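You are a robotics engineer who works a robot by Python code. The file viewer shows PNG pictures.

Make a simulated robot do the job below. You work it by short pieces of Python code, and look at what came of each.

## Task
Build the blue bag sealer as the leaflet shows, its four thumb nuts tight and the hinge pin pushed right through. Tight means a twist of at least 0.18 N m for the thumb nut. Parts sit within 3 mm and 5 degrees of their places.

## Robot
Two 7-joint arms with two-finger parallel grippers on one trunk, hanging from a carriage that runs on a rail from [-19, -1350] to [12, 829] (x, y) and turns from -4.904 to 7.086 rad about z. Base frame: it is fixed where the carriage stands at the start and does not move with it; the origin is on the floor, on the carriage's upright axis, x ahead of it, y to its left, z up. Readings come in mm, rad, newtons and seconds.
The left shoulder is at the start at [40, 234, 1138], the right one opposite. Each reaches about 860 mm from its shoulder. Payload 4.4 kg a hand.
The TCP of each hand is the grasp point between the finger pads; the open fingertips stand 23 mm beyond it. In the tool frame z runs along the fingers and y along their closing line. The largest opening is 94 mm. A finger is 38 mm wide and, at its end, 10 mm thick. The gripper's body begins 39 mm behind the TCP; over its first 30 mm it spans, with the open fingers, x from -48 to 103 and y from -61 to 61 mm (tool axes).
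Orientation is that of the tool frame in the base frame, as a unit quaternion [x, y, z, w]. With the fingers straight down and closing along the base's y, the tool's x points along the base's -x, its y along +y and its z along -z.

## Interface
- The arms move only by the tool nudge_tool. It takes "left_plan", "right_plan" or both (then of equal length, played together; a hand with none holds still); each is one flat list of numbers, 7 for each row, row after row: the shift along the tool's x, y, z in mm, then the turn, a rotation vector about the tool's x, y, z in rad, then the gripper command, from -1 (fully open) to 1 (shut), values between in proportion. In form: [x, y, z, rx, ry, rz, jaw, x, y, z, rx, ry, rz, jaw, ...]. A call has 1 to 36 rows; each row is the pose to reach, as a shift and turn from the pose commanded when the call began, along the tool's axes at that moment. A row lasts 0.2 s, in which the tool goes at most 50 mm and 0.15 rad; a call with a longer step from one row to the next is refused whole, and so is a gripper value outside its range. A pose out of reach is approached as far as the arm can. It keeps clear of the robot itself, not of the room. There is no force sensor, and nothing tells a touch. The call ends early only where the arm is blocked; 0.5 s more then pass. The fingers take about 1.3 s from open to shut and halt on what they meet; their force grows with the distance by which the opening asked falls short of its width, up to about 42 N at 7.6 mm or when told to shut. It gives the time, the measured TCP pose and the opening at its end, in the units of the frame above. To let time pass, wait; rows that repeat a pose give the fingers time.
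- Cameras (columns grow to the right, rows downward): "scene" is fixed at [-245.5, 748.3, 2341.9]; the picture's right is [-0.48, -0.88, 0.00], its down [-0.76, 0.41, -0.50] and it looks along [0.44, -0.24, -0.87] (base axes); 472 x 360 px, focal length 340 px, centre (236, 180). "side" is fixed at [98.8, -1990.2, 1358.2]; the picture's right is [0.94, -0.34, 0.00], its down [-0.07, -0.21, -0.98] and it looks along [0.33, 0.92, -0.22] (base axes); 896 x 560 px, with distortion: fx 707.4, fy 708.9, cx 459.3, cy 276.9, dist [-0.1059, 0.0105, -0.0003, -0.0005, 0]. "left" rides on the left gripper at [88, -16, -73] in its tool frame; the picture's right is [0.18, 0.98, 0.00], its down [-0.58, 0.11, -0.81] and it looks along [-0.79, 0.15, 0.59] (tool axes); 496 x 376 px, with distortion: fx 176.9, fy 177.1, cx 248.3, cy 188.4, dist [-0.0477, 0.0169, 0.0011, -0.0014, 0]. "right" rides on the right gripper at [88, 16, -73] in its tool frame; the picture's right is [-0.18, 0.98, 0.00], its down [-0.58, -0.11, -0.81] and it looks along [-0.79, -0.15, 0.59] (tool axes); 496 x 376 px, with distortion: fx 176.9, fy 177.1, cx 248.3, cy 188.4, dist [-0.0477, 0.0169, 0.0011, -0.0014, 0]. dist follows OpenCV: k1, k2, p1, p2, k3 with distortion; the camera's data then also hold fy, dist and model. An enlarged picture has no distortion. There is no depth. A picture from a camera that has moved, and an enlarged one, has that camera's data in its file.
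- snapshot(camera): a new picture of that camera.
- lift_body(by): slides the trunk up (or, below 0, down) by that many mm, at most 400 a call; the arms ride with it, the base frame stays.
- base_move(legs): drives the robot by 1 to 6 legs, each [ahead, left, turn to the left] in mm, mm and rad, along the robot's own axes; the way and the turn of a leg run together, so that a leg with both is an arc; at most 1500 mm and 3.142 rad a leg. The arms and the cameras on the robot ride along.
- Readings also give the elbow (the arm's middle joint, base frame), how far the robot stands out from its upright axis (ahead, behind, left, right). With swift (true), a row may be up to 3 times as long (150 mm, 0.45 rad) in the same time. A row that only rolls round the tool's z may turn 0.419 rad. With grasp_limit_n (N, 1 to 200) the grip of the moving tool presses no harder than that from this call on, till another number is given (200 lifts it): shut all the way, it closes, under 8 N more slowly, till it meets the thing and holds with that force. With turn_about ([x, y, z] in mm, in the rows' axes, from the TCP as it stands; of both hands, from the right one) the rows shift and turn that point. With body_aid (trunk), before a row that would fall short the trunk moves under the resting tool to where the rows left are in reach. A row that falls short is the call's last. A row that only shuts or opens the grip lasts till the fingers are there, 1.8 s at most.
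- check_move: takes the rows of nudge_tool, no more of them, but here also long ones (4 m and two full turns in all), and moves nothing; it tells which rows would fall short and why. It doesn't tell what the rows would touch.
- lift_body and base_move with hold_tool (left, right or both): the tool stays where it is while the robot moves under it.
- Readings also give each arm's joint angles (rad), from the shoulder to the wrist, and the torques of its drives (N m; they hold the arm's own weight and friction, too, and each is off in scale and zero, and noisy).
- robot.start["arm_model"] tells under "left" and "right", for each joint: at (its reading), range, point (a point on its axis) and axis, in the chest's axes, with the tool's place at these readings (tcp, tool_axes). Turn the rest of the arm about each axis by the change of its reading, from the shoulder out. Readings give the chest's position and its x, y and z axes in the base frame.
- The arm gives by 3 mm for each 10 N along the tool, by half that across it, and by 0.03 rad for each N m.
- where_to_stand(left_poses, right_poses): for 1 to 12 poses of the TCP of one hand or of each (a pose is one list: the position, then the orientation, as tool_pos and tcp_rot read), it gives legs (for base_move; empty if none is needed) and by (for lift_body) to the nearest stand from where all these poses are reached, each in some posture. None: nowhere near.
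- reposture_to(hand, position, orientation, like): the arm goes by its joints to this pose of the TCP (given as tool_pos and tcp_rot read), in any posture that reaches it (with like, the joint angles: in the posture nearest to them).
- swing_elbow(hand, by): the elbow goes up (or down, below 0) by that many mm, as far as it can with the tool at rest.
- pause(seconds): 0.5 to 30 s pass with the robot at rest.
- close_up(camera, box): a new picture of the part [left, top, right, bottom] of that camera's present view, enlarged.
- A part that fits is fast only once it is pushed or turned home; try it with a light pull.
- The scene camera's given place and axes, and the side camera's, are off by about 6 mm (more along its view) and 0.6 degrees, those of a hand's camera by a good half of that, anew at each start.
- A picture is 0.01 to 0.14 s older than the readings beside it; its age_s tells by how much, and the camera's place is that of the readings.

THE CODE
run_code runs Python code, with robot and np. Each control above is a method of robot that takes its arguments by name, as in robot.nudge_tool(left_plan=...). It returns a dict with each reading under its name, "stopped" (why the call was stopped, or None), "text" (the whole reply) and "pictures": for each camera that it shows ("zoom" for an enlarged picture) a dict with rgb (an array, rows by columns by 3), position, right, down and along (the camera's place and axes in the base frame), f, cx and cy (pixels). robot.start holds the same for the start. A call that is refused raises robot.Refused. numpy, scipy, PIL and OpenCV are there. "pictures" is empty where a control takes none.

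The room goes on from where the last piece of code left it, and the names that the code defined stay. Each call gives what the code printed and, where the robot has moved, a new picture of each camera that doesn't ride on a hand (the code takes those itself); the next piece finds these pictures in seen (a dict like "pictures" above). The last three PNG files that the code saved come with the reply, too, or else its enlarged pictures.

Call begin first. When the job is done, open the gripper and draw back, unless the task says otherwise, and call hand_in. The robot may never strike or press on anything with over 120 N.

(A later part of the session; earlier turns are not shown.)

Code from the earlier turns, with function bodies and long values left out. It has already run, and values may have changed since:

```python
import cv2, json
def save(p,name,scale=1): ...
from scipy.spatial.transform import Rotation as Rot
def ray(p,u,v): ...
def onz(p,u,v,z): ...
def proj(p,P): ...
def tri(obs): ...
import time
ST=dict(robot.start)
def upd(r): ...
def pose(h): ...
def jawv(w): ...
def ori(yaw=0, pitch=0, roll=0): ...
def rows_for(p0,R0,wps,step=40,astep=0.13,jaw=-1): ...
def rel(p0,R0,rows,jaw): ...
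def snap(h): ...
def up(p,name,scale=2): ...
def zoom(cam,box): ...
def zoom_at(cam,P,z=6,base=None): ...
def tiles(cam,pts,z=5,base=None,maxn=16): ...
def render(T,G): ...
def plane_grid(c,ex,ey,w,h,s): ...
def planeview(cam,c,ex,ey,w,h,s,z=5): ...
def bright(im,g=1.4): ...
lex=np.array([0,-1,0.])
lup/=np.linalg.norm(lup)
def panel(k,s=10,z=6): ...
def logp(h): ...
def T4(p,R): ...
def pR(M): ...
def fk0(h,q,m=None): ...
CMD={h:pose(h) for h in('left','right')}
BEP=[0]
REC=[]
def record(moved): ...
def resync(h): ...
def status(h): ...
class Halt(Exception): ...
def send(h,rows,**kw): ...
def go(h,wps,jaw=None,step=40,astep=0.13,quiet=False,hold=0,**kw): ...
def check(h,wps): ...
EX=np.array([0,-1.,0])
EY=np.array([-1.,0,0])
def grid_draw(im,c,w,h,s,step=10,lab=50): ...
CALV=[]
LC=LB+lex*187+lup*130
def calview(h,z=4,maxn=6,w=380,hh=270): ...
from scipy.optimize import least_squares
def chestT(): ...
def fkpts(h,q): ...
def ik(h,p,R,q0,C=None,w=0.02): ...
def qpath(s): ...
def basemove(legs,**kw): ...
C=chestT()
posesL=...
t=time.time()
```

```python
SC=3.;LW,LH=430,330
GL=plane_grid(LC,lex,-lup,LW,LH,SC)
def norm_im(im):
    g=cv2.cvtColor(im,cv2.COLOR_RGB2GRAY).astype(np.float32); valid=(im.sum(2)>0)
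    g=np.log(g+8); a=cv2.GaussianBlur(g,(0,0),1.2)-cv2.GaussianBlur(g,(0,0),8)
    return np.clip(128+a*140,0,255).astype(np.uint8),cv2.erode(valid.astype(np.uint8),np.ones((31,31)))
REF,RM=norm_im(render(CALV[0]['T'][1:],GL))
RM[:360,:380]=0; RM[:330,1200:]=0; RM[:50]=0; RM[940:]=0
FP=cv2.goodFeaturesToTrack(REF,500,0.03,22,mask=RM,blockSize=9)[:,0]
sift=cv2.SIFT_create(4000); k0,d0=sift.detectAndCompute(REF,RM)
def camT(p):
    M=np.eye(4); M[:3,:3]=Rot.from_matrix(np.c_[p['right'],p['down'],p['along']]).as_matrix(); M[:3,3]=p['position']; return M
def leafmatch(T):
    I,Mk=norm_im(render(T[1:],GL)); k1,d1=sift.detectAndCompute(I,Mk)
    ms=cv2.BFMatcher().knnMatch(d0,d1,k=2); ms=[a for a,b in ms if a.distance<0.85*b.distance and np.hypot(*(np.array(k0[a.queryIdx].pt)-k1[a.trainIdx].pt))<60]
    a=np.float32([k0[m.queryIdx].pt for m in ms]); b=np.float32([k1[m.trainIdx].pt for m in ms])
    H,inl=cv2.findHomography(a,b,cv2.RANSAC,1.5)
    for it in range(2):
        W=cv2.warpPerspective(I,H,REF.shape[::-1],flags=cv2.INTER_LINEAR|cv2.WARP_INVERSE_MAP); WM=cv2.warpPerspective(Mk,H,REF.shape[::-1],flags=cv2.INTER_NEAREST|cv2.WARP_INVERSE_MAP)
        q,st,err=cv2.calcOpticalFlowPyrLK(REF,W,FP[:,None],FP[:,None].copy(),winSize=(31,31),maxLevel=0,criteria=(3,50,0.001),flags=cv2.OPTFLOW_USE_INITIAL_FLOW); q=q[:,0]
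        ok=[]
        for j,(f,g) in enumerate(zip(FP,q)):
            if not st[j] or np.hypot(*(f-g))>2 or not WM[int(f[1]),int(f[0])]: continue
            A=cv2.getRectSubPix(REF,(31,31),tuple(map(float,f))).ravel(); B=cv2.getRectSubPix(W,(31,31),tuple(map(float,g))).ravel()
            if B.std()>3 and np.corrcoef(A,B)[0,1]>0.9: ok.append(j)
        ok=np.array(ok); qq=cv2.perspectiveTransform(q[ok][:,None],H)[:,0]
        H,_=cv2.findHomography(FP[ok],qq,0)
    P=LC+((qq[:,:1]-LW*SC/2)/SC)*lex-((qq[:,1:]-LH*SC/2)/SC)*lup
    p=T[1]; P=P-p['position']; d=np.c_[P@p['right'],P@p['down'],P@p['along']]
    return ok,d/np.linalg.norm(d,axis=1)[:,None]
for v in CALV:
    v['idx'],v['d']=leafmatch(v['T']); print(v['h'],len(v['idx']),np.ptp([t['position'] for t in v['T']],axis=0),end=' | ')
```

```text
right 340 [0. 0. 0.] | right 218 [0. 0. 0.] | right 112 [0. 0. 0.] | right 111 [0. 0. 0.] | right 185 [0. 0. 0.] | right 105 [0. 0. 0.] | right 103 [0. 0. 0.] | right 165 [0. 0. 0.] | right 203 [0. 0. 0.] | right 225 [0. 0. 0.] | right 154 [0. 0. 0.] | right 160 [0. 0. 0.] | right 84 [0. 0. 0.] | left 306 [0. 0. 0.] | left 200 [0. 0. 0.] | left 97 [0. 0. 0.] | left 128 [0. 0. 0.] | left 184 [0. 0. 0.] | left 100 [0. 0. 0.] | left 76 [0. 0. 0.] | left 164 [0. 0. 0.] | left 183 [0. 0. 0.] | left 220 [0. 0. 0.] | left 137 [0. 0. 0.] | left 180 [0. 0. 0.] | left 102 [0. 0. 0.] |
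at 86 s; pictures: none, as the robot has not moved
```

```python
from scipy.sparse import lil_matrix
def se3(x):
    M=np.eye(4); M[:3,:3]=Rot.from_rotvec(x[3:6]).as_matrix(); M[:3,3]=x[:3]; return M
def lse3(M): return np.r_[M[:3,3],Rot.from_matrix(M[:3,:3]).as_rotvec()]
inv=np.linalg.inv
uv0=np.c_[(FP[:,0]-LW*SC/2)/SC,-(FP[:,1]-LH*SC/2)/SC].astype(float); NF=len(FP); NV=len(CALV)
C0=[camT(v['T'][1]) for v in CALV]
def P3(uv): return LC+uv[:,:1]*lex+uv[:,1:]*lup
def resid(x):
    uv=x[6*NV:].reshape(-1,2); P=P3(uv); out=[]
    for i,v in enumerate(CALV):
        M=C0[i]@se3(x[6*i:6*i+6]*[1,1,1,.003,.003,.003]); Q=(P[v['idx']]-M[:3,3])@M[:3,:3]; n=np.linalg.norm(Q,axis=1)[:,None]
        out.append(((Q/n-v['d'])*300).ravel())
    out.append(((uv-uv0)*0.003).ravel())
    return np.concatenate(out)
nr=sum(3*len(v['idx']) for v in CALV)+2*NF
Sp=lil_matrix((nr,6*NV+2*NF),dtype=int); k=0
for i,v in enumerate(CALV):
    n=len(v['idx']); Sp[k:k+3*n,6*i:6*i+6]=1
    for a,j in enumerate(v['idx']): Sp[k+3*a:k+3*a+3,6*NV+2*j:6*NV+2*j+2]=1
    k+=3*n
for j in range(2*NF): Sp[k+j,6*NV+j]=1
from scipy.optimize._numdiff import approx_derivative, group_columns
from scipy.sparse.linalg import spsolve
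import scipy.sparse as sps
Sp=Sp.tocsr(); grp=group_columns(Sp)
x=np.r_[np.zeros(6*NV),uv0.ravel()]
for it in range(8):
    r0=resid(x); J=approx_derivative(resid,x,method='2-point',abs_step=1e-4,sparsity=(Sp,grp)); w=1/np.sqrt(1+(r0/(0.1 if it>2 else 10))**2); Jw=sps.diags(w)@J
    x=x-spsolve((Jw.T@Jw+1e-9*sps.eye(len(x))).tocsc(),Jw.T@(w*r0))
r0=resid(x); print('rms mm at 300',r0[:-2*NF].std(),np.median(np.abs(r0[:-2*NF])))
for i,v in enumerate(CALV): v['cam']=C0[i]@se3(x[6*i:6*i+6]*[1,1,1,.003,.003,.003])
LEAFP=P3(x[6*NV:].reshape(-1,2))
def rd_T(st,h): return T4(st[h+'_tool_pos'],Rot.from_quat(st[h+'_tcp_rot']))
def fk_T(st,h):
    M=fk0(h,st[h+'_joint angles']); M[2,3]-=st['trunk travel left (down, up)'][0]; return M
HE0={h:np.mean([inv(rd_T(REC[v['rec']]['st'],h))@camT(v['T'][1]) for v in CALV if v['h']==h],axis=0) for h in('left','right')}
for h in HE0: HE0[h]=T4(HE0[h][:3,3],Rot.from_matrix(HE0[h][:3,:3])); print(h,HE0[h][:3,3])
for h in('left','right'):
    V=[v for v in CALV if v['h']==h]
    for name,fn in [('cmd',lambda rc:rc['cmd'][h]),('read',lambda rc:rd_T(rc['st'],h)),('fk',lambda rc:fk_T(rc['st'],h))]:
        A=[fn(REC[v['rec']]) for v in V]; W0=V[0]['cam']@inv(HE0[h])@inv(A[0])
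        def f(y):
            o=[]
            for v,a in zip(V,A):
                c=v['cam'].copy(); c[:3,3]=LC+(c[:3,3]-LC)*(1+y[12]); t1=c@inv(HE0[h]@se3(y[:6])); t2=se3(y[6:12])@W0@a
                o.append(np.r_[t1[:3,3]-t2[:3,3],Rot.from_matrix(t1[:3,:3]@t2[:3,:3].T).as_rotvec()*300])
            return np.ravel(o)
        s=least_squares(f,np.zeros(13),x_scale=[1,1,1,.003,.003,.003]*2+[.003]); R_=s.fun.reshape(-1,6)
        print(h,name,'HE',s.x[:3],np.degrees(s.x[3:6]),'scale',round(s.x[12],4),'std mm',R_[:,:3].std(0),'mrad',R_[:,3:].std(0)/.3)
```

```text
rms mm at 300 0.015192667919821514 0.007402829018361007
left [ 87.86 -16.14 -74.76]
right [ 87.61  16.86 -72.42]
left cmd HE [ 2.33 -2.51  4.34] [-0.47 -0.13  0.03] scale -0.0167 std mm [0.63 1.04 0.39] mrad [1.61 1.65 1.9 ]
left read HE [ 1.97 -1.72  3.65] [-0.54  0.   -0.03] scale -0.0166 std mm [0.67 0.38 0.6 ] mrad [1.18 1.12 0.98]
left fk HE [ 1.83 -0.5   3.88] [-0.55 -0.03 -0.16] scale -0.0188 std mm [0.33 0.41 2.68] mrad [1.02 1.35 0.98]
right cmd HE [ 0.19 -0.09  0.65] [-0.02  0.4   0.02] scale -0.0123 std mm [0.7  0.78 0.82] mrad [2.06 1.87 2.13]
right read HE [ 1.59 -1.28  2.11] [-0.03  0.17 -0.04] scale -0.0186 std mm [0.5  0.51 0.63] mrad [1.2  1.41 1.18]
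right fk HE [ 1.7  -0.1   4.11] [ 0.04  0.16 -0.07] scale -0.0272 std mm [0.63 0.51 2.51] mrad [1.21 1.04 0.93]
at 86 s; pictures: none, as the robot has not moved
```

```python
def chest_T(st): return T4(st['chest position'],Rot.from_matrix(np.array(st['chest axes']).T))
def unpack(y):
    HE={'left':HE0['left']@se3(y[:6]),'right':HE0['right']@se3(y[6:12])}
    def Wc(c):
        c=c.copy(); c[:3,3]=(c[:3,3]-LC)*(1+y[18]); c=se3(y[12:18])@c; c[:3,3]+=LC; return c
    return HE,Wc
def dif(t1,t2): return np.r_[t1[:3,3]-t2[:3,3],Rot.from_matrix(t1[:3,:3]@t2[:3,:3].T).as_rotvec()*450]
def f(y):
    HE,Wc=unpack(y); o=[dif(rd_T(REC[v['rec']]['st'],v['h']),Wc(v['cam'])@inv(HE[v['h']])) for v in CALV]
    return np.r_[np.ravel(o),y[:3]*0.2,y[6:9]*0.2]
s=least_squares(f,np.zeros(19),x_scale=[1,1,1,.003,.003,.003]*3+[.003]); HE,Wc=unpack(s.x)
cov=inv(s.jac.T@s.jac)*0.55**2; print('sd',np.sqrt(np.diag(cov))[[0,1,2,6,7,8]],np.sqrt(np.diag(cov))[[3,4,5,9,10,11,18]]*1000)
for h in HE: print(h,HE[h][:3,3]); print(HE[h][:3,:3].T.round(4).tolist())
print(s.x[12:18],s.x[18])
NOM={'left':T4([88,-16,-73],Rot.from_matrix(HE0['left'][:3,:3])),'right':T4([88,16,-73],Rot.from_matrix(HE0['right'][:3,:3]))}
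E=[]
for v in CALV:
    h=v['h']; rc=REC[v['rec']]; st=rc['st']; tt=Wc(v['cam'])@inv(HE[h])
    e=np.r_[dif(rd_T(st,h),tt),dif(camT(v['T'][1])@inv(HE0[h]),tt),dif(chest_T(st)@fk0(h,st[h+'_joint angles']),tt),dif(rc['cmd'][h],tt)]; E.append(e)
    print(h[0],e[:6].round(1),e[6:12].round(1),e[12:18].round(1),e[18:].round(1))
```

```text
sd [0.28 0.44 0.35 0.27 0.44 0.35] [0.5  0.87 0.59 0.49 0.87 0.59 1.65]
left [ 86.17 -13.91 -71.35]
[[0.1844, 0.9828, -0.0], [-0.5736, 0.1076, -0.812], [-0.7981, 0.1498, 0.5837]]
right [ 86.61  18.34 -70.28]
[[-0.1815, 0.9834, -0.001], [-0.5807, -0.108, -0.8069], [-0.7936, -0.1459, 0.5907]]
[-2.9   2.62  2.83 -0.    0.03 -0.  ] -0.01737577656373667
r [ 0.1 -0.2 -0.1 -0.3 -0.2 -1.4] [-0.7 -0.  -0.5 -0.2 -0.3 -0.1] [-0.4  0.1 -1.7 -0.1  0.3  0.5] [ 1.3  1.5  0.  -0.3  1.1 -1.4]
r [ 1.2 -0.6  0.8 -0.3  0.2  0.5] [ 0.5  0.6 -0.7  0.4  0.4 -1. ] [ 0.1 -0.5 -1.8  0.   0.5 -0.8] [ 0.3  1.1 -0.6  0.7  2.4 -0.2]
r [-0.1 -0.5  0.7  0.1 -1.   0.3] [ 0.9 -0.6  0.3  0.3 -0.6  0.3] [ 0.2  0.2 -0.9  0.2 -0.4 -0.5] [ 0.   0.8 -2.4 -2.6  0.8  0.3]
r [-0.4  0.6 -0.1  0.6 -1.2  0. ] [ 0.3 -0.2  0.4 -0.4 -0.8  0.7] [ 0.3 -0.7 -0.9 -0.5 -0.  -0.5] [ 0.6 -1.1 -3.2 -2.4  0.7 -1.5]
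r [ 0.3  0.1 -0.7 -1.   1.2  0.7] [ 1.9 -0.1 -0.1  0.3  0.3 -0.3] [-1.6  1.3 -1.2  0.4  0.2 -0.1] [-0.2 -1.3 -2.7  0.7 -1.3 -0. ]
r [-0.3 -0.9 -1.2 -0.3  0.6 -0.5] [ 0.1 -0.1 -0.6 -0.3  0.4 -0.3] [ 0.7  0.4  0.2  0.1 -0.1 -0.6] [-1.1  0.1 -0.6 -0.6  0.6  2.3]
r [-0.3  0.3  0.3 -0.   0.4 -0.3] [ 0.9  0.2  0.1  0.1 -0.4  0.5] [-0.4  0.6 -0.4  0.8 -0.4 -0.4] [-1.1  0.2 -0.9 -1.   0.2  0.5]
r [ 0.3  0.5 -0.1  0.6 -0.3  0.1] [ 0.9  0.2  0.1 -0.2 -0.6 -0.7] [-1.3  0.9 -0.7 -0.3 -0.3  0.2] [-1.9  0.5 -1.1 -0.1  0.2 -0.2]
r [ 0.7  0.6 -0.3  0.9 -0.3  0.3] [-0.7  0.6  0.2 -0.1  0.  -0. ] [-0.9  0.4 -0.7  0.2 -0.8 -0. ] [ 0.1 -0.1 -2.4 -0.5  0.4  0.9]
r [-0.6  0.6 -1.  -0.2  0.7  0. ] [-0.5  0.2 -0.6  0.1  0.2 -0.1] [-0.9  0.6 -0.1  0.1  0.8  0.4] [ 1.2 -0.3 -2.2  1.   0.9 -0.5]
r [-0.4 -0.7  0.7 -0.8 -0.   0.5] [-0.4  0.7 -0.3 -0.1 -0.6  0.3] [ 0.9 -0.3 -1.3 -0.6  0.  -0.7] [ 0.  -0.5 -1.1 -1.1 -0.1  0.9]
r [-0.   0.2  0.8 -0.1  0.3 -0.3] [0.4 0.8 0.3 1.2 1.  0.4] [-0.9  0.2  0.2  0.6  0.1  0.1] [-0.   0.2 -1.1  1.3  1.2 -1.3]
r [-0.4 -0.2  0.2  0.2  0.1 -0.2] [-0.6  0.7  0.8  0.6  0.2 -0.2] [ 1.2  1.  -1.3  0.2  0.9 -0.5] [ 0.6 -1.1 -1.2  0.5  2.2  0.2]
l [ 1.  -0.6 -0.1  0.6  0.1 -0.8] [ 0.9 -0.8  1.  -0.3  0.2  0.6] [ 1.   0.1 -0.5  0.2  0.2  0.3] [-1.1 -0.4 -0.3  0.6  1.4 -0.8]
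l [-0.6  0.7  0.8  0.6 -1.1 -0.4] [-0.  -1.4  0.4 -0.3 -0.2  0.4] [ 0.   0.6  0.4  0.  -0.2  0.1] [-0.6  1.3 -0.2  0.7  2.  -1.3]
l [-0.1 -0.  -0.2  0.9 -0.3  0.6] [-0.2  1.1 -1.  -0.2 -0.5 -0. ] [-0.   0.5  0.1  0.6 -0.1  0.3] [ 1.4  1.6 -1.2  0.   0.6 -2.1]
l [ 1.1 -0.1 -0.6 -0.3 -0.4 -0. ] [-0.6  0.8 -0.4  0.3 -0.4  0.1] [ 0.4  1.   0.2 -0.2  0.4  0.2] [-0.3  0.6 -0.6  1.6  0.8  0.4]
l [-0.5  0.3 -0.1  0.3  0.1 -0.5] [ 0.2  0.5 -1.1  0.7  0.4  0.2] [-0.3  0.2  0.2  0.1 -0.4 -0.8] [ 0.6  1.2 -0.7 -0.  -0.1 -1.4]
l [-0.5  0.  -0.8 -0.2  0.1 -0.5] [-0.4  0.8  0.7  0.5  0.7 -0.7] [-0.5  0.5  0.   0.6  0.4 -0.6] [ 1.   4.1  0.2  0.9  1.7 -1.3]
l [ 0.6 -0.2  0.5  0.2 -0.4  0.7] [ 0.6  0.7  1.1  0.  -0.5  0.1] [-0.7 -0.5 -0.2 -0.6 -0.5  0.7] [-0.2  1.  -0.9  1.3  1.3 -1. ]
l [ 0.1 -0.4  0.1  0.6  1.   0.4] [-0.2  1.4 -0.3 -0.2  0.5  0.4] [ 0.5 -0.1  0.2 -0.1 -0.1  0.3] [ 1.   2.7 -1.   0.4  1.  -2.3]
l [-1.   0.7  0.7 -0.2  0.5  0.1] [ 0.1 -0.3  0.6  0.6 -0.7  0.2] [ 0.9  0.2  0.3 -0.3 -0.3  0.2] [-0.   2.1 -1.2  0.8  1.5 -1.4]
l [ 0.1 -0.1 -0.6 -0.5  0.  -0.1] [ 0.6 -1.6  1.1  0.7 -0.2 -0. ] [ 1.1  0.1  0.7  0.1 -0.3  0.2] [-0.1  2.  -1.4 -0.9 -0.6  0.7]
l [ 0.6 -0.5 -0.7 -0.8 -0.5  0.2] [ 0.2 -0.9  0.9 -0.  -0.7 -0.3] [-0.6  0.3 -0.  -0.1 -0.1 -0.3] [ 0.2  2.2 -1.3  0.1  0.6 -0.1]
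l [-0.2 -0.  -0.2 -0.2 -0.2  0.4] [-0.6 -0.  -1.7 -0.4 -0.1 -0.6] [-0.9 -0.4  0.1  0.3 -0.2 -0.4] [-0.1  1.4 -1.7  2.6  2.2 -1.3]
l [-0.8  0.3  1.2 -0.6  0.2 -0.1] [-0.6  0.4  0.7 -0.3 -0.1  0.4] [-2.2 -0.6 -0.3 -0.2  0.5 -0.9] [-0.8  2.5 -0.9  1.2  1.5 -1.7]
at 86 s; pictures: none, as the robot has not moved
```

```python
LEAFW=np.array([Wc(T4(p,Rot.identity()))[:3,3] for p in LEAFP])
for v in CALV: v['camW']=Wc(v['cam'])
FKB={h:np.mean([e[12:18] for e,v in zip(E,CALV) if v['h']==h],axis=0) for h in HE}
def avgT(Ts,w=None):
    w=np.ones(len(Ts)) if w is None else np.array(w,float)
    return T4(np.average([t[:3,3] for t in Ts],axis=0,weights=w),Rot.from_matrix([t[:3,:3] for t in Ts]).mean(weights=w))
def fused(h,pic=None,st=None):
    st=st or ST; a=chest_T(st)@fk0(h,st[h+'_joint angles']); a[:3,3]-=FKB[h][:3]
    Ts=[rd_T(st,h),a]; w=[1,0.8]
    if pic is not None: Ts.append(camT(pic)@inv(HE0[h])); w.append(1)
    return avgT(Ts,w)
def setcam(T,M):
    for p in T: p['position']=M[:3,3].copy(); p['right']=M[:3,0].copy(); p['down']=M[:3,1].copy(); p['along']=M[:3,2].copy()
class View:
    def __init__(s,h,wide=True):
        s.h=h; s.T=[snap(h)]; s.tool0=fused(h,s.T[0]); s.st={k:v for k,v in ST.items()}; s.cmd=T4(*CMD[h]); s.set(s.tool0@HE[h])
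        if wide: s.add([zoom(h,[0,0,256,194]),zoom(h,[240,0,496,194])])
    def set(s,M): s.cam=M; s.tool=M@inv(HE[s.h]); setcam(s.T,M)
    def add(s,ps): s.T+=ps; s.T[1:]=sorted(s.T[1:],key=lambda p:p['f']); setcam(s.T,s.cam)
    def more(s,pts,z=5,maxn=6): s.add(tiles(s.h,np.atleast_2d(pts),z,s.T[0],maxn)[1:])
    def at(s,P,z=6): p=zoom_at(s.h,P,z,s.T[0]); s.add([p]); return p
def render(T,G,skip0=False):
    sh=G.shape[:2]; Q=G.reshape(-1,3); out=np.zeros(sh+(3,),np.uint8); best=np.full(sh,-1.)
    p=T[0]; D=Q-p['position']; Z=D@p['along']; X=(D@p['right']/Z).reshape(sh); Y=(D@p['down']/Z).reshape(sh); front=Z.reshape(sh)>1
    for i,p in enumerate(T):
        H,W=p['rgb'].shape[:2]
        if p.get('dist') is not None:
            if skip0: continue
            uv=proj(p,Q); mx=uv[:,0].reshape(sh).astype(np.float32); my=uv[:,1].reshape(sh).astype(np.float32); sc=0
        else: mx=(X*p['f']+p['cx']).astype(np.float32); my=(Y*p['f']+p['cy']).astype(np.float32); sc=round(p['f']/100)
        m=np.minimum(np.minimum(mx,W-1-mx),np.minimum(my,H-1-my))
        m=np.where((m>=0)&front,sc*1000+m,-1); s=m>best
        if s.any(): im=cv2.remap(p['rgb'],mx,my,cv2.INTER_CUBIC); out[s]=im[s]; best[s]=m[s]
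    return out
def top(v,c,w,h,s,g=1.4,lab=50,step=10):
    return grid_draw(bright(render(v.T,plane_grid(c,EX,EY,w,h,s)),g),c,w,h,s,step,lab)
MAPV=[]
for p in [(540,470,1050,0,-10,0),(500,330,1040,20,-10,0),(520,620,1040,-20,-10,0),(400,470,1050,0,-15,0)]:
    go('left',[(p[:3],ori(*p[3:]))],hold=2); v=View('left',False); v.add([zoom('left',[u,w,u+170,w+129]) for u in (0,163,326) for w in(0,110)]); MAPV.append(v)
c=(520,500,845)
save(top(MAPV[0],c,620,440,2),'a.png')
save(norm_im(render(MAPV[0].T,plane_grid(c,EX,EY,620,440,2)))[0],'b.png')
save(top(MAPV[3],c,620,440,2),'c.png')
```

```text
left t=88 [ 538.6  468.5 1050.3] d [-1.4 -1.5  0.3] ypr [-0.02 -9.76 -0.23] w 93.9 q [ 1.61  0.61 -1.41  1.68  1.8  -1.75  1.55] elb [ 519  786 1149] -267.0
left t=90 [ 498.7  328.6 1040.8] d [-1.3 -1.4  0.8] ypr [ 19.87 -10.06  -0.22] w 93.9 q [ 1.61  0.28 -1.44  1.44  1.76 -1.65  1.98] elb [ 506  664 1151] -267.0
left t=92 [ 517.9  617.3 1041.8] d [-2.1 -2.7  1.8] ypr [-20.14  -9.98  -0.26] w 93.9 q [ 1.57  0.99 -1.36  2.    1.82 -1.83  1.15] elb [ 481  921 1136] -267.0
left t=94 [ 396.5  466.7 1049.4] d [-3.5 -3.3 -0.6] ypr [  0.02 -15.06   0.12] w 93.9 q [ 1.64  0.59 -1.4   2.05  1.96 -1.64  1.95] elb [ 517  778 1153] -267.0
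at 94 s; pictures: scene, side, a.png, b.png, c.png
```

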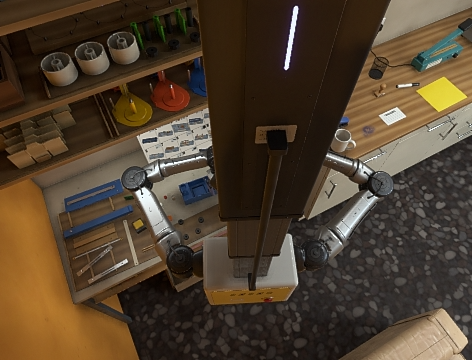

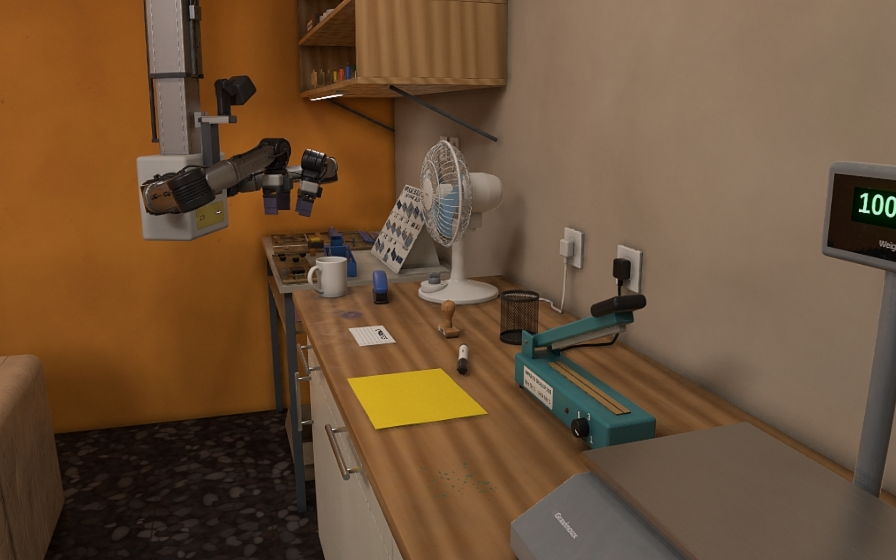

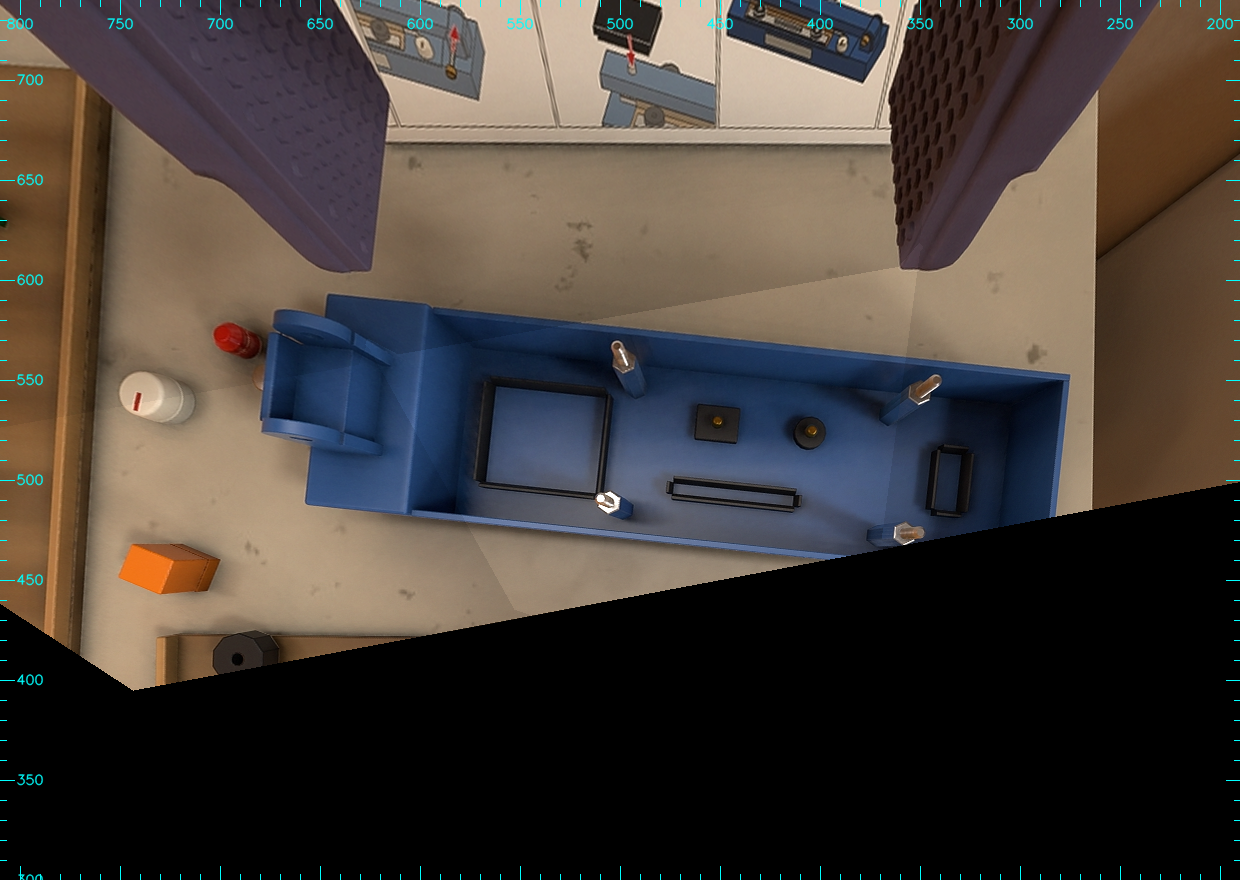

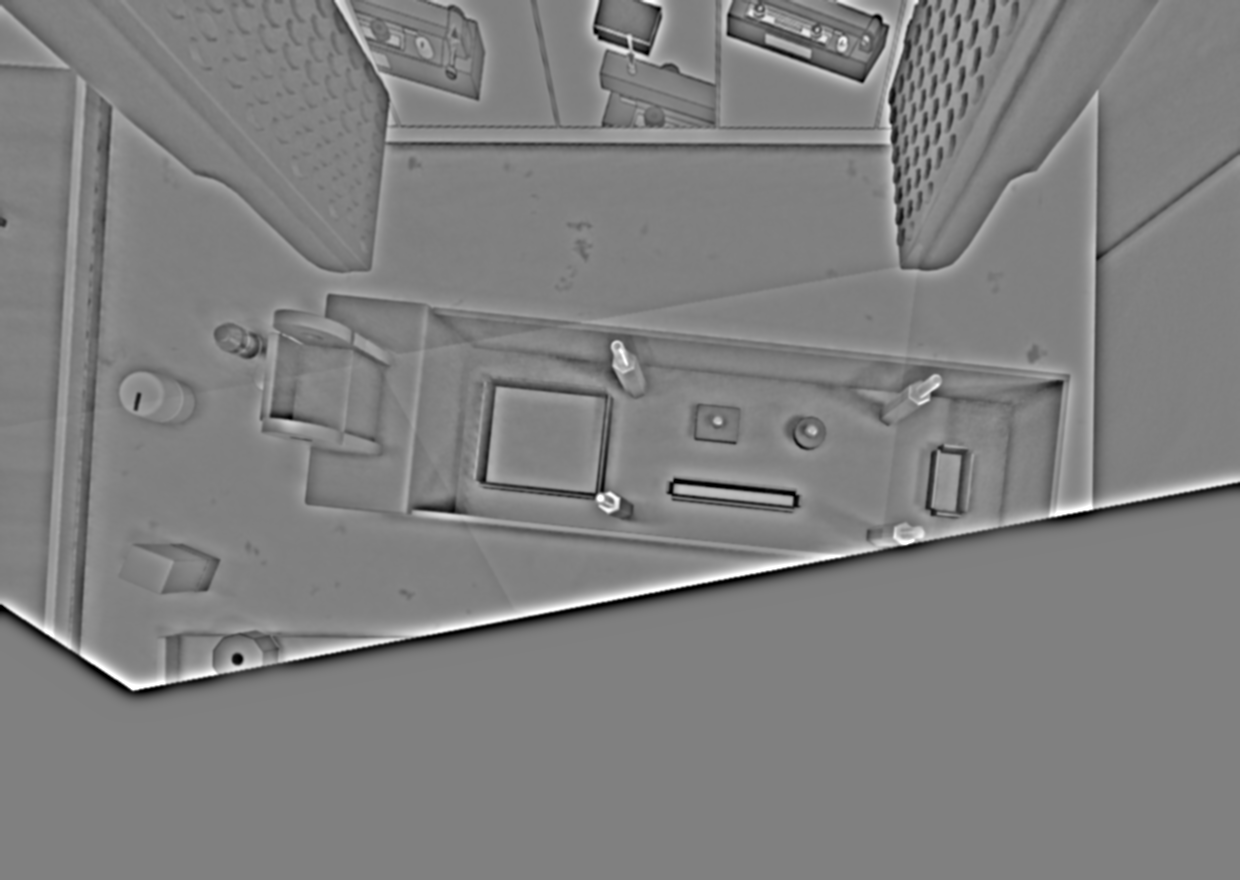

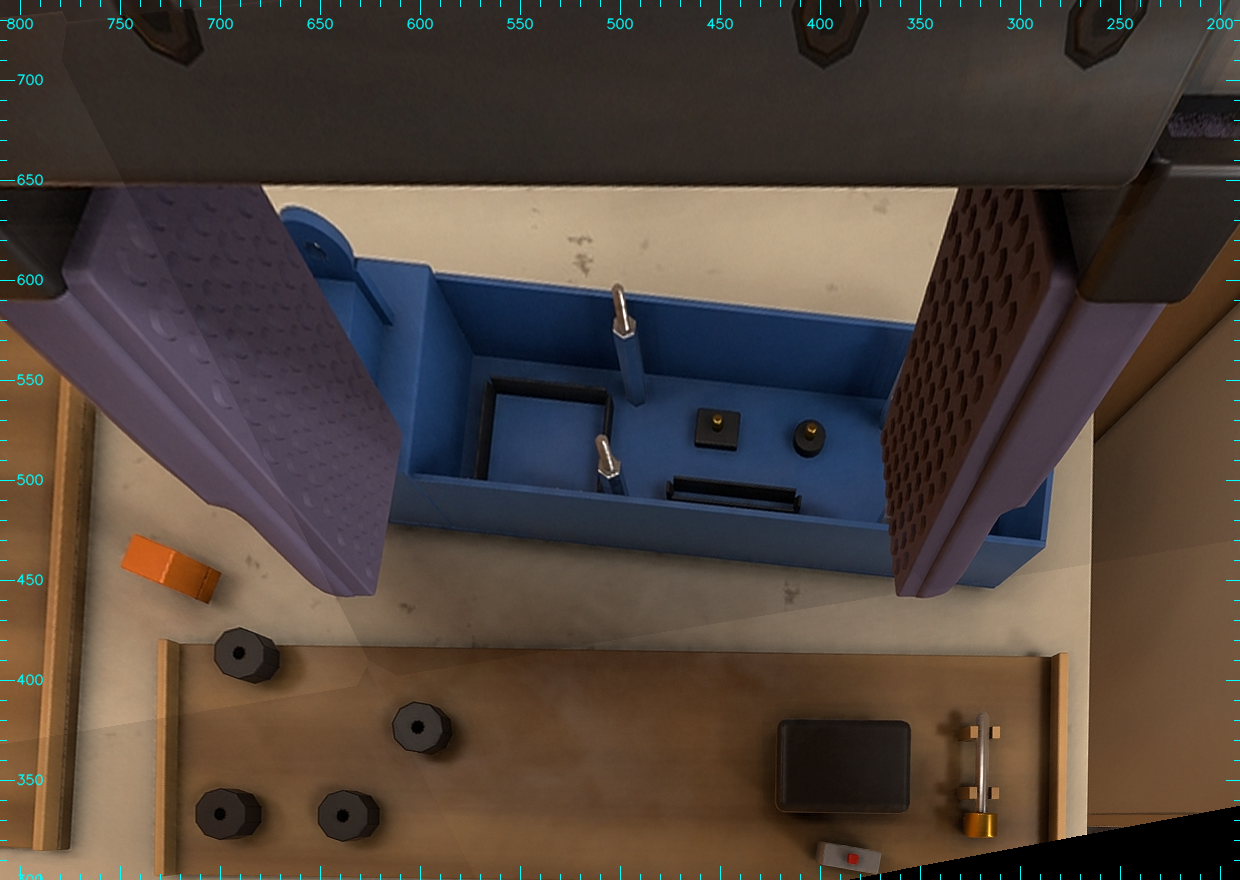

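```python
PS=2.5; PR=15; SR=7
def patches(T,P,ex,ey,r):
    a=np.arange(-r,r+1)/PS; G=P[:,None,None,:]+a[None,None,:,None]*ex[:,None,None,:]+a[None,:,None,None]*ey[:,None,None,:]
    n=len(P); k=2*r+1; out=[]
    for i in range(0,n,500):
        g=G[i:i+500]; out.append(render(T,g.reshape(-1,k,3),True).reshape(-1,k,k,3))
    return np.concatenate(out)
def pn(p):
    g=np.log(p.astype(np.float32).mean(2)+8); return cv2.GaussianBlur(g,(0,0),1.1)-cv2.GaussianBlur(g,(0,0),5)
MAP=dict(P=np.zeros((0,3)),ex=np.zeros((0,3)),ey=np.zeros((0,3)),tp=[],kind=[])
def addpts(T,P,ex,ey,kind,M=None):
    M=MAP if M is None else M
    P=np.atleast_2d(P); ex=np.tile(ex,(len(P),1)); ey=np.tile(ey,(len(P),1)); pp=patches(T,P,ex,ey,PR+SR); ok=np.array([(p.sum(2)>0).all() for p in pp])
    M['P']=np.r_[M['P'],P[ok]]; M['ex']=np.r_[M['ex'],ex[ok]]; M['ey']=np.r_[M['ey'],ey[ok]]; M['tp']+=[pn(p)[SR:-SR,SR:-SR].copy() for p in pp[ok]]; M['kind']+=[kind]*ok.sum()
def matchpts(T,M,thr=0.85,kinds=None):
    p=T[0]; D=M['P']-p['position']; Z=D@p['along']; uv=proj(p,M['P']); nrm=np.cross(M['ex'],M['ey']); cs=np.abs((D*nrm).sum(1))/np.linalg.norm(D,axis=1)
    m=(Z>30)&(np.abs(D@p['right'])<1.7*Z)&(np.abs(D@p['down'])<1.3*Z)&(uv[:,0]>3)&(uv[:,0]<493)&(uv[:,1]>3)&(uv[:,1]<260)&(cs>0.25)&(Z<550)
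    if kinds: m&=np.isin(M['kind'],kinds)
    idx=np.where(m)[0]; out=[]
    if len(idx)==0: return out
    pp=patches(T,M['P'][idx],M['ex'][idx],M['ey'][idx],PR+SR)
    for j,pa in zip(idx,pp):
        if (pa.sum(2)==0).any(): continue
        c=cv2.matchTemplate(pn(pa),M['tp'][j],cv2.TM_CCOEFF_NORMED); y,x=np.unravel_index(c.argmax(),c.shape)
        if c[y,x]<thr or min(x,y)==0 or max(x,y)==2*SR: continue
        g=np.array([c[y,x+1]-c[y,x-1],c[y+1,x]-c[y-1,x]])/2; hxy=(c[y+1,x+1]+c[y-1,x-1]-c[y+1,x-1]-c[y-1,x+1])/4
        Hh=-np.array([[c[y,x+1]+c[y,x-1]-2*c[y,x],hxy],[hxy,c[y+1,x]+c[y-1,x]-2*c[y,x]]]); ev=np.linalg.eigvalsh(Hh)
        if ev[0]<0.02: continue
        d=(np.array([x,y])-SR+np.linalg.solve(Hh,g))/PS
        out.append((j,d,c[y,x]))
    return out
def localise(v,kinds=('leaf','table'),verbose=True):
    for it in range(2):
        ms=matchpts(v.T,MAP,0.8,kinds); v.nm=0
        if len(ms)<2: v.set(v.tool0@HE[v.h]); break
        j=np.array([m[0] for m in ms]); d=np.array([m[1] for m in ms]); P=MAP['P'][j]; Q=P+d[:,:1]*MAP['ex'][j]+d[:,1:]*MAP['ey'][j]
        dc=(Q-v.cam[:3,3])@v.cam[:3,:3]; L=np.linalg.norm(dc,axis=1)[:,None]; dc/=L
        isl=np.array(MAP['kind'])[j]=='leaf'; sg=np.where(isl,0.06*max(1,np.sqrt(isl.sum()/12)),0.08)[:,None]
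        def f(x):
            M=v.tool0@se3(x)@HE[v.h]; q=(P-M[:3,3])@M[:3,:3]; return (q/np.linalg.norm(q,axis=1)[:,None]-dc)*L/sg
        x=lse3(inv(v.tool0)@v.tool)
        for sc in (12,4,2,2):
            w=1/np.sqrt(1+(np.linalg.norm(f(x),axis=1)/sc)**2)[:,None]
            s=least_squares(lambda x:np.r_[(f(x)*w).ravel(),x[:3]/0.45,x[3:]/0.001],x,x_scale=[1,1,1,.003,.003,.003]); x=s.x
        v.set(v.tool0@se3(x)@HE[v.h]); e=np.linalg.norm(f(x)*sg,axis=1); v.nm=(e<0.3).sum(); sd=np.sqrt(np.diag(inv(s.jac.T@s.jac)))
    if verbose: print('loc',v.h,'n',v.nm,'/',len(ms),'leaf',int(isl.sum()) if v.nm else 0,'corr',lse3(inv(v.tool0)@v.tool)*[1,1,1,1e3,1e3,1e3],'sd',sd[:3] if v.nm else '', 'med',round(np.median(e),3) if v.nm else '')
    return v
# leaflet map
setcam(CALV[0]['T'],CALV[0]['camW']); cL=LEAFW.mean(0); nL=np.linalg.svd(LEAFW-cL)[2][2]; lx=lex-nL*(lex@nL); lx/=np.linalg.norm(lx); ly=np.cross(nL,lx); ly*=-np.sign(ly[2])
print(cL,nL)
addpts(CALV[0]['T'],LEAFW[::2],lx,ly,'leaf'); print(len(MAP['P']))
for v in MAPV: localise(v)
# table height by plane sweep on stains
for c in [(620,520),(658,603),(440,607),(565,292)]:
  best=[]
  for z in np.arange(820,840,0.5):
    P0=onz(MAPV[0].T[1],*proj(MAPV[0].T[1],[c[0],c[1],845])[0],z)[None]
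    pa=[pn(patches(v.T,P0,EX[None],EY[None],20)[0]).ravel() for v in MAPV]
    best.append([z]+[np.corrcoef(pa[0],p)[0,1] if p.std()>1e-6 else 0 for p in pa[1:]])
  b=np.array(best); print(c,[(b[b[:,k].argmax(),0],b[:,k].max().round(2)) for k in(1,2,3)])
```

```text
[751.24 477.59 965.49] [-0.87  0.    0.5 ]
162
loc left n 0 / 25 leaf 0 corr [-0. -0. -0.  0. -0.  0.] sd  med 
loc left n 0 / 17 leaf 0 corr [-0. -0. -0.  0. -0.  0.] sd  med 
loc left n 0 / 21 leaf 0 corr [-0. -0. -0.  0. -0.  0.] sd  med 
loc left n 0 / 0 leaf 0 corr [ 0.  0.  0. -0.  0. -0.] sd  med 
(620, 520) [(np.float64(829.0), np.float64(0.91)), (np.float64(829.0), np.float64(0.99)), (np.float64(827.5), np.float64(0.95))]
(658, 603) [(np.float64(838.5), np.float64(0.14)), (np.float64(829.5), np.float64(0.95)), (np.float64(824.0), np.float64(0.3))]
(440, 607) [(np.float64(829.0), np.float64(0.99)), (np.float64(830.0), np.float64(0.92)), (np.float64(829.0), np.float64(0.94))]
(565, 292) [(np.float64(830.0), np.float64(0.93)), (np.float64(827.5), np.float64(0.23)), (np.float64(820.5), np.float64(0.47))]
at 94 s; pictures: none, as the robot has not moved
```

```python
def gn(f,x,n=3,eps=None):
    x=np.array(x,float); eps=np.full(len(x),1e-5) if eps is None else eps
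    for i in range(n):
        r=f(x); J=np.array([(f(x+np.eye(len(x))[k]*eps[k])-r)/eps[k] for k in range(len(x))]).T
        x=x-np.linalg.lstsq(J,r,rcond=None)[0]
    return x,J
def localise(v,kinds=('leaf','table'),verbose=True):
    for it in range(2):
        ms=matchpts(v.T,MAP,0.8,kinds); v.nm=0
        if len(ms)<2: v.set(v.tool0@HE[v.h]); break
        j=np.array([m[0] for m in ms]); d=np.array([m[1] for m in ms]); P=MAP['P'][j]; Q=P+d[:,:1]*MAP['ex'][j]+d[:,1:]*MAP['ey'][j]
        dc=(Q-v.cam[:3,3])@v.cam[:3,:3]; L=np.linalg.norm(dc,axis=1)[:,None]; dc/=L
        isl=np.array(MAP['kind'])[j]=='leaf'; sg=np.where(isl,0.05*max(1,np.sqrt(isl.sum()/12)),0.08)[:,None]
        def f(x):
            M=v.tool0@se3(x)@HE[v.h]; q=(P-M[:3,3])@M[:3,:3]; return (q/np.linalg.norm(q,axis=1)[:,None]-dc)*L/sg
        x=lse3(inv(v.tool0)@v.tool)
        for sc in (12,4,2,2):
            w=1/np.sqrt(1+(np.linalg.norm(f(x),axis=1)/sc)**2)[:,None]
            x,J=gn(lambda x:np.r_[(f(x)*w).ravel(),x[:3]/0.45,x[3:]/0.001],x,2)
        v.set(v.tool0@se3(x)@HE[v.h]); e=np.linalg.norm(f(x)*sg,axis=1); v.nm=(e<0.3).sum(); sd=np.sqrt(np.diag(inv(J.T@J)))
    if verbose: print('loc',v.h,'n',v.nm,'/',len(ms),*(('leaf',int(isl.sum()),'corr',(lse3(inv(v.tool0)@v.tool)*[1,1,1,1e3,1e3,1e3]).round(1),'sd',sd[:3],'med',round(np.median(e),2)) if v.nm else ()))
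    return v
for v in MAPV: localise(v)
def findpts(v,others,z,box,thr=0.88,tol=0.8,maxn=250,q=0.002,need=1):
    x0,x1,y0,y1=box; c=((x0+x1)/2,(y0+y1)/2,z); w,h=y1-y0,x1-x0
    im=render(v.T,plane_grid(c,EX,EY,w,h,PS),True); val=cv2.erode((im.sum(2)>0).astype(np.uint8),np.ones((47,47)))
    g=pn(im); ev=cv2.cornerMinEigenVal(g,15,3)*val
    mx=(ev==cv2.dilate(ev,np.ones((21,21))))&(ev>0); ys,xs=np.nonzero(mx); o=np.argsort(-ev[ys,xs])[:maxn*3]
    P=np.array(c)+((xs[o]-w*PS/2)/PS)[:,None]*EX+((ys[o]-h*PS/2)/PS)[:,None]*EY
    M=dict(P=np.zeros((0,3)),ex=np.zeros((0,3)),ey=np.zeros((0,3)),tp=[],kind=[]); addpts(v.T,P,EX,EY,'x',M); hits={}
    for u in others:
        for j,d,cc in matchpts(u.T,M,thr):
            if np.hypot(*d)<tol: hits.setdefault(j,[]).append((u,d))
    return [(M['P'][j],hh) for j,hh in hits.items() if len(hh)>=need]
def tripts(v,P,hh):
    A=np.zeros((3,3));b=np.zeros(3)
    for o,Q in [(v.cam[:3,3],P)]+[(u.cam[:3,3],P+d[0]*EX+d[1]*EY) for u,d in hh]:
        d=(Q-o)/np.linalg.norm(Q-o);M=np.eye(3)-np.outer(d,d);A+=M;b+=M@o
    return np.linalg.solve(A,b)
F=findpts(MAPV[0],MAPV[1:3],829,(400,700,250,780))
for P,hh in F: print(tripts(MAPV[0],P,hh),len(hh),end='; ')
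```

```text
loc left n 25 / 25 leaf 25 corr [-0.5  0.2 -0.1  0.8 -0.2  0.7] sd [0.13 0.17 0.16] med 0.04
loc left n 17 / 17 leaf 17 corr [-0.1 -0.3 -0.8  0.6 -1.  -0.3] sd [0.18 0.2  0.21] med 0.04
loc left n 21 / 21 leaf 21 corr [-0.3 -0.1 -0.3  1.  -0.9 -0.2] sd [0.14 0.19 0.18] med 0.05
loc left n 0 / 0
[460.2  715.34 829.85] 1; [446.44 720.1  829.8 ] 1; [636.2  522.2  830.03] 2; [621.83 520.21 830.05] 2; [442.03 612.54 830.13] 2; [572.1  284.82 829.72] 1; [465.04 695.31 829.94] 1; [669.25 380.66 829.82] 1; [609.67 306.81 829.84] 2; [666.81 561.66 830.16] 2; [588.42 371.87 829.98] 1; [446.77 651.98 830.2 ] 2; [652.1  547.33 830.12] 2; [476.66 649.6  830.24] 2; [603.3  305.21 829.84] 2; [663.63 550.16 830.12] 2; [444.33 663.01 829.92] 1; [435.66 583.86 830.09] 2; [491.81 716.77 830.  ] 1; [633.82 490.34 830.  ] 2; [669.33 609.5  829.98] 1; [606.37 534.15 829.97] 1;
at 94 s; pictures: none, as the robot has not moved
```

```python
def grow(v,others,z,box,kind='table',tol=0.35,**kw):
    F=findpts(v,others,z,box,tol=tol,**kw); n=0
    for P,hh in F:
        if np.linalg.norm(MAP['P']-P,axis=1).min()>6: addpts(v.T,P,EX,EY,kind); n+=1
    return n
for i in range(3): print(grow(MAPV[i],[u for u in MAPV[:3] if u is not MAPV[i]],830,(300,700,250,790)))
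for v in MAPV: localise(v)
# hi-res views of base
BV=[]
for p in [(510,540,1010,0,-18,0),(500,390,1010,0,-18,0)]:
    go('left',[(p[:3],ori(*p[3:]))],hold=2); v=View('left'); localise(v)
    v.more(plane_grid((510,p[1]-10,865),EX,EY,200,110,0.1).reshape(-1,3),5,9); BV.append(v)
save(top(BV[0],(520,545,845),220,130,6,1.8),'a.png'); save(top(BV[1],(505,385,845),220,130,6,1.8),'b.png')
```

```text
23
2
1
loc left n 51 / 51 leaf 25 corr [-0.5  0.2 -0.1  0.9 -0.3  0.8] sd [0.07 0.06 0.04] med 0.02
loc left n 39 / 39 leaf 17 corr [-0.3 -0.2 -0.8  0.8 -0.7  0.3] sd [0.08 0.09 0.09] med 0.06
loc left n 41 / 41 leaf 21 corr [-0.2  0.1 -0.4  1.2 -0.5  0.3] sd [0.09 0.06 0.1 ] med 0.06
loc left n 8 / 8 leaf 0 corr [-0.5  0.1 -0.8  0.8 -0.8 -0.4] sd [0.15 0.21 0.2 ] med 0.04
left t=96 [ 508.6  539.6 1006.8] d [-1.4 -0.4 -3.2] ypr [ -0.12 -18.06  -0.02] w 93.9 q [ 1.53  0.81 -1.41  1.86  1.9  -1.72  1.55] elb [ 506  859 1120] -261.0
loc left n 19 / 19 leaf 0 corr [-0.5 -0.6 -1.  -0.  -1.1 -0.8] sd [0.11 0.08 0.09] med 0.07
left t=97 [ 500.   388.4 1009.2] d [ 0.  -1.6 -0.8] ypr [  0.02 -17.95   0.12] w 93.9 q [ 1.53  0.41 -1.42  1.54  1.85 -1.7   1.61] elb [ 521  712 1122] -261.0
loc left n 10 / 11 leaf 0 corr [-0.6  0.5 -0.4  0.2 -0.5 -0.9] sd [0.18 0.12 0.11] med 0.03
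at 97 s; pictures: scene, side, a.png, b.png
```

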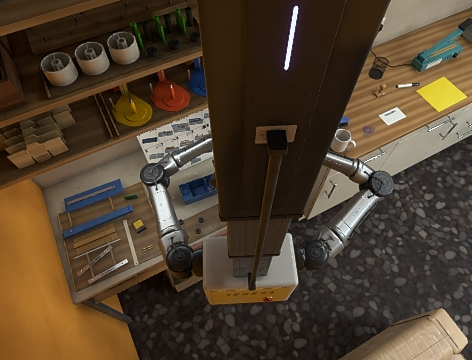

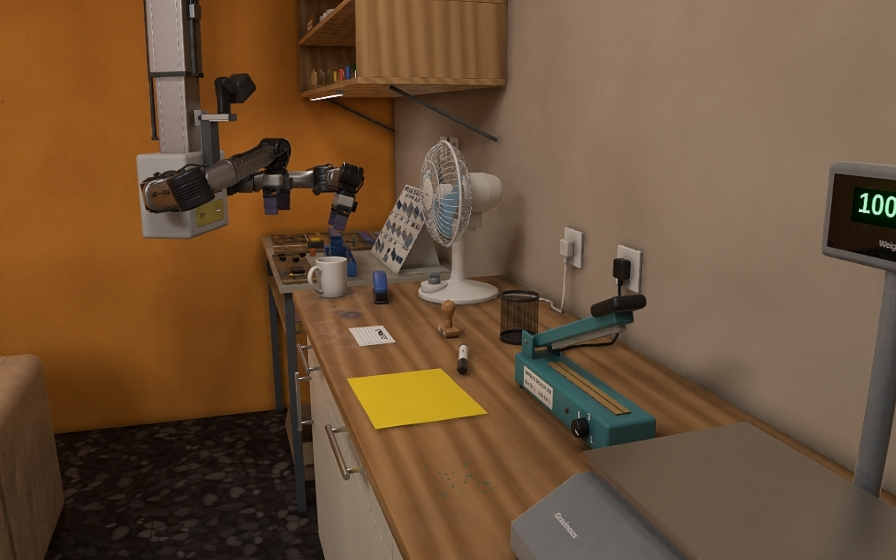

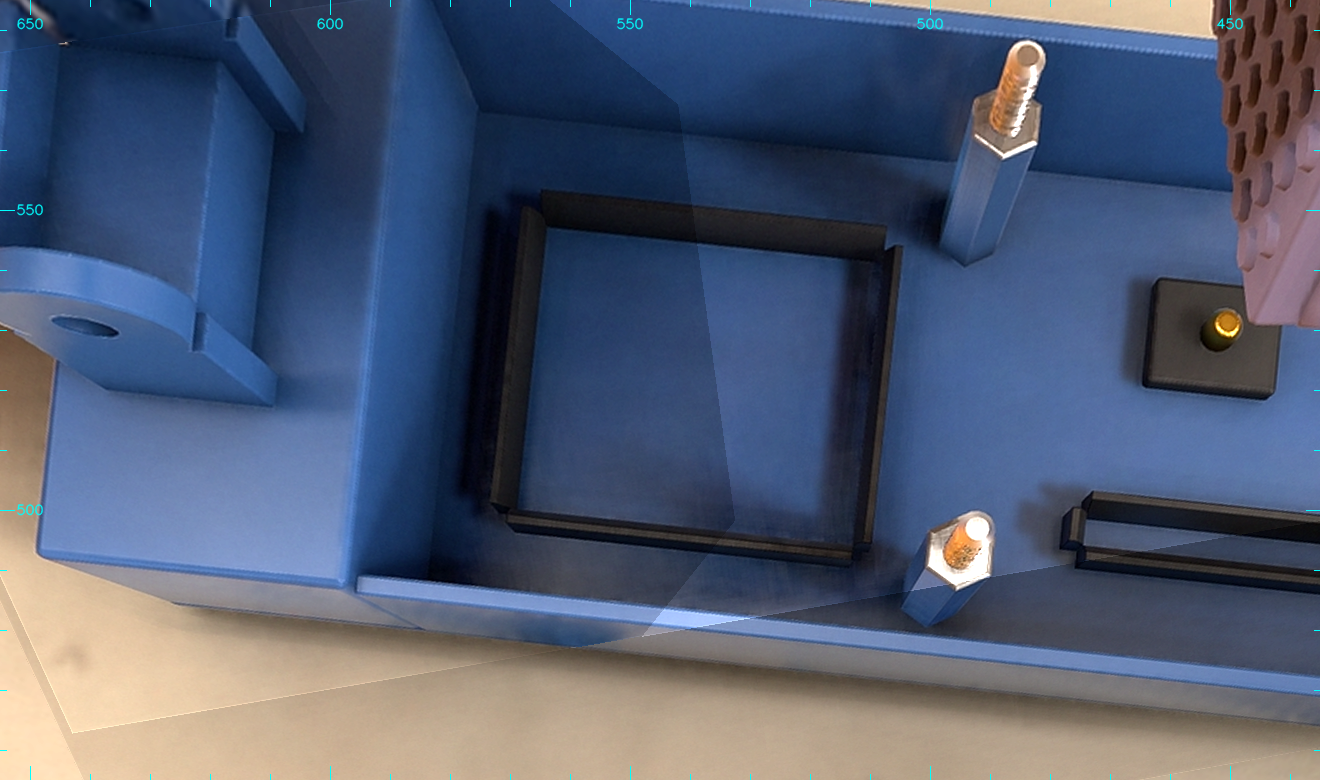

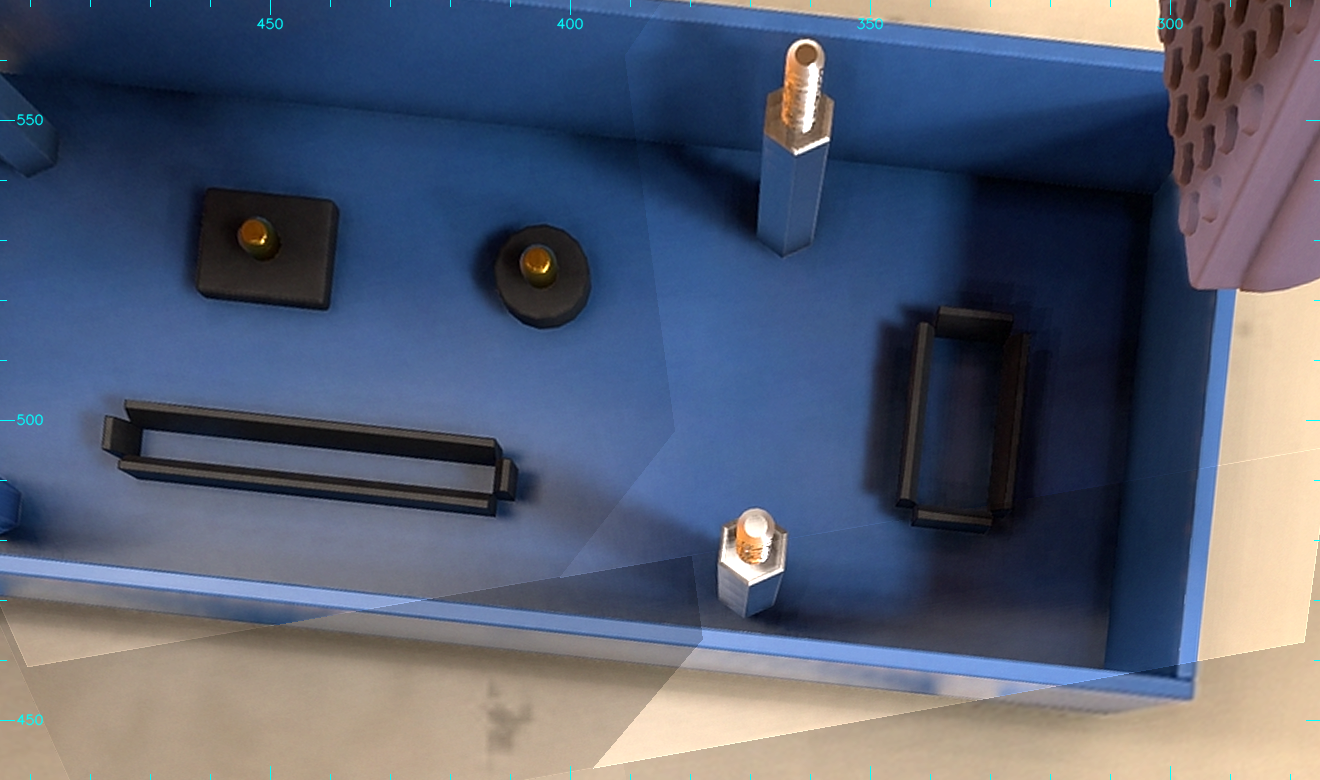

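```python
def opx(v,c,w,h,s,u,vv,ex=None,ey=None):
    ex=EX if ex is None else ex; ey=EY if ey is None else ey
    return v.cam[:3,3].copy(),np.array(c,float)+(u-w*s/2)/s*np.array(ex)+(vv-h*s/2)/s*np.array(ey)
def tri2(*obs):
    A=np.zeros((3,3));b=np.zeros(3);R=[]
    for o,Q in obs:
        d=(Q-o)/np.linalg.norm(Q-o);M=np.eye(3)-np.outer(d,d);A+=M;b+=M@o;R.append((o,M))
    X=np.linalg.solve(A,b); return X,np.array([np.linalg.norm(M@(X-o)) for o,M in R])
def atz(ob,z): o,Q=ob; return o+(Q-o)*(z-o[2])/(Q[2]-o[2])
def sweep(ob,v,others,z0,z1,r=10,dz=0.25):
    zs=np.arange(z0,z1,dz); P=np.array([atz(ob,z) for z in zs]); n=len(P); ex=np.tile(EX,(n,1)); ey=np.tile(EY,(n,1))
    A=[pn(p).ravel() for p in patches(v.T,P,ex,ey,r)]; res=[]
    for u in others:
        B=[pn(p).ravel() for p in patches(u.T,P,ex,ey,r)]; c=np.array([np.corrcoef(a,b)[0,1] if b.std()>1e-5 else 0 for a,b in zip(A,B)]); res.append((round(float(zs[c.argmax()]),2),round(float(c.max()),2)))
    return res
a0=lambda u,v:opx(BV[0],(520,545,845),220,130,6,u,v); a1=lambda u,v:opx(BV[1],(505,385,845),220,130,6,u,v)
m0=lambda u,v:opx(MAPV[0],(520,500,845),620,440,2,u,v); m3=lambda u,v:opx(MAPV[3],(520,500,845),620,440,2,u,v)
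print('studs',tri2(a0(1027,55),m0(618,346),m3(618,290)),tri2(a0(977,526),m0(601,498),m3(601,440)),tri2(a1(805,54),m0(936,380)),tri2(a1(755,526),m0(916,534)),sep='\n')
print('relay peg',tri2(a0(1227,321),a1(253,231),m3(717,419))); print('fuse peg',tri2(a1(537,259),m3(811,429),m0(812,430)))
print('relay pad corner',tri2(a0(1156,279),a1(206,188)), sweep(a1(206,188),BV[1],[BV[0]]+MAPV,830,860))
print('board socket top',tri2(a0(1091,492),a1(125,400)),'floor',tri2(a0(1085,520),a1(141,429)))
print('rim corner near hinge',tri2(a0(358,576),m3(410,475)),'block corner',tri2(a0(38,552),m0(305,503)))
print('rim far right',tri2(a1(1193,683),m3(1046,545)))
print('hex top', sweep(a1(797,152),BV[1],MAPV+[BV[0]],850,890),sweep(a0(1003,158),BV[0],MAPV+[BV[1]],850,890))
```

```text
studs
(array([549.2 , 492.59, 897.4 ]), array([0.86, 0.45, 0.43]))
(array([486.81, 499.36, 898.15]), array([0.74, 0.4 , 0.37]))
(array([533.86, 364.1 , 902.12]), array([0.43, 0.43]))
(array([472.64, 370.7 , 898.63]), array([0.98, 0.98]))
relay peg (array([530.29, 451.6 , 847.1 ]), array([0.67, 0.69, 1.  ]))
fuse peg (array([525.02, 404.78, 847.02]), array([1.16, 0.7 , 0.6 ]))
relay pad corner (array([539.62, 461.61, 842.13]), array([0.13, 0.13])) [(843.0, 0.8), (844.0, 0.88), (835.5, 0.85), (842.25, 0.69), (841.75, 0.62)]
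board socket top (array([502.78, 473.5 , 846.72]), array([0.13, 0.13])) floor (array([499.38, 473.23, 840.37]), array([0.17, 0.17]))
rim corner near hinge (array([483.43, 586.89, 878.88]), array([0.87, 0.87])) block corner (array([485.57, 628.24, 887.16]), array([0.36, 0.36]))
rim far right (array([453.89, 304.83, 875.58]), array([0.71, 0.71]))
hex top [(883.25, 0.83), (881.5, 0.49), (882.25, 0.41), (885.25, 0.2), (883.0, 0.63)] [(881.75, 0.46), (881.25, 0.33), (866.0, 0.28), (881.0, 0.8), (861.0, 0.25)]
at 97 s; pictures: none, as the robot has not moved
```

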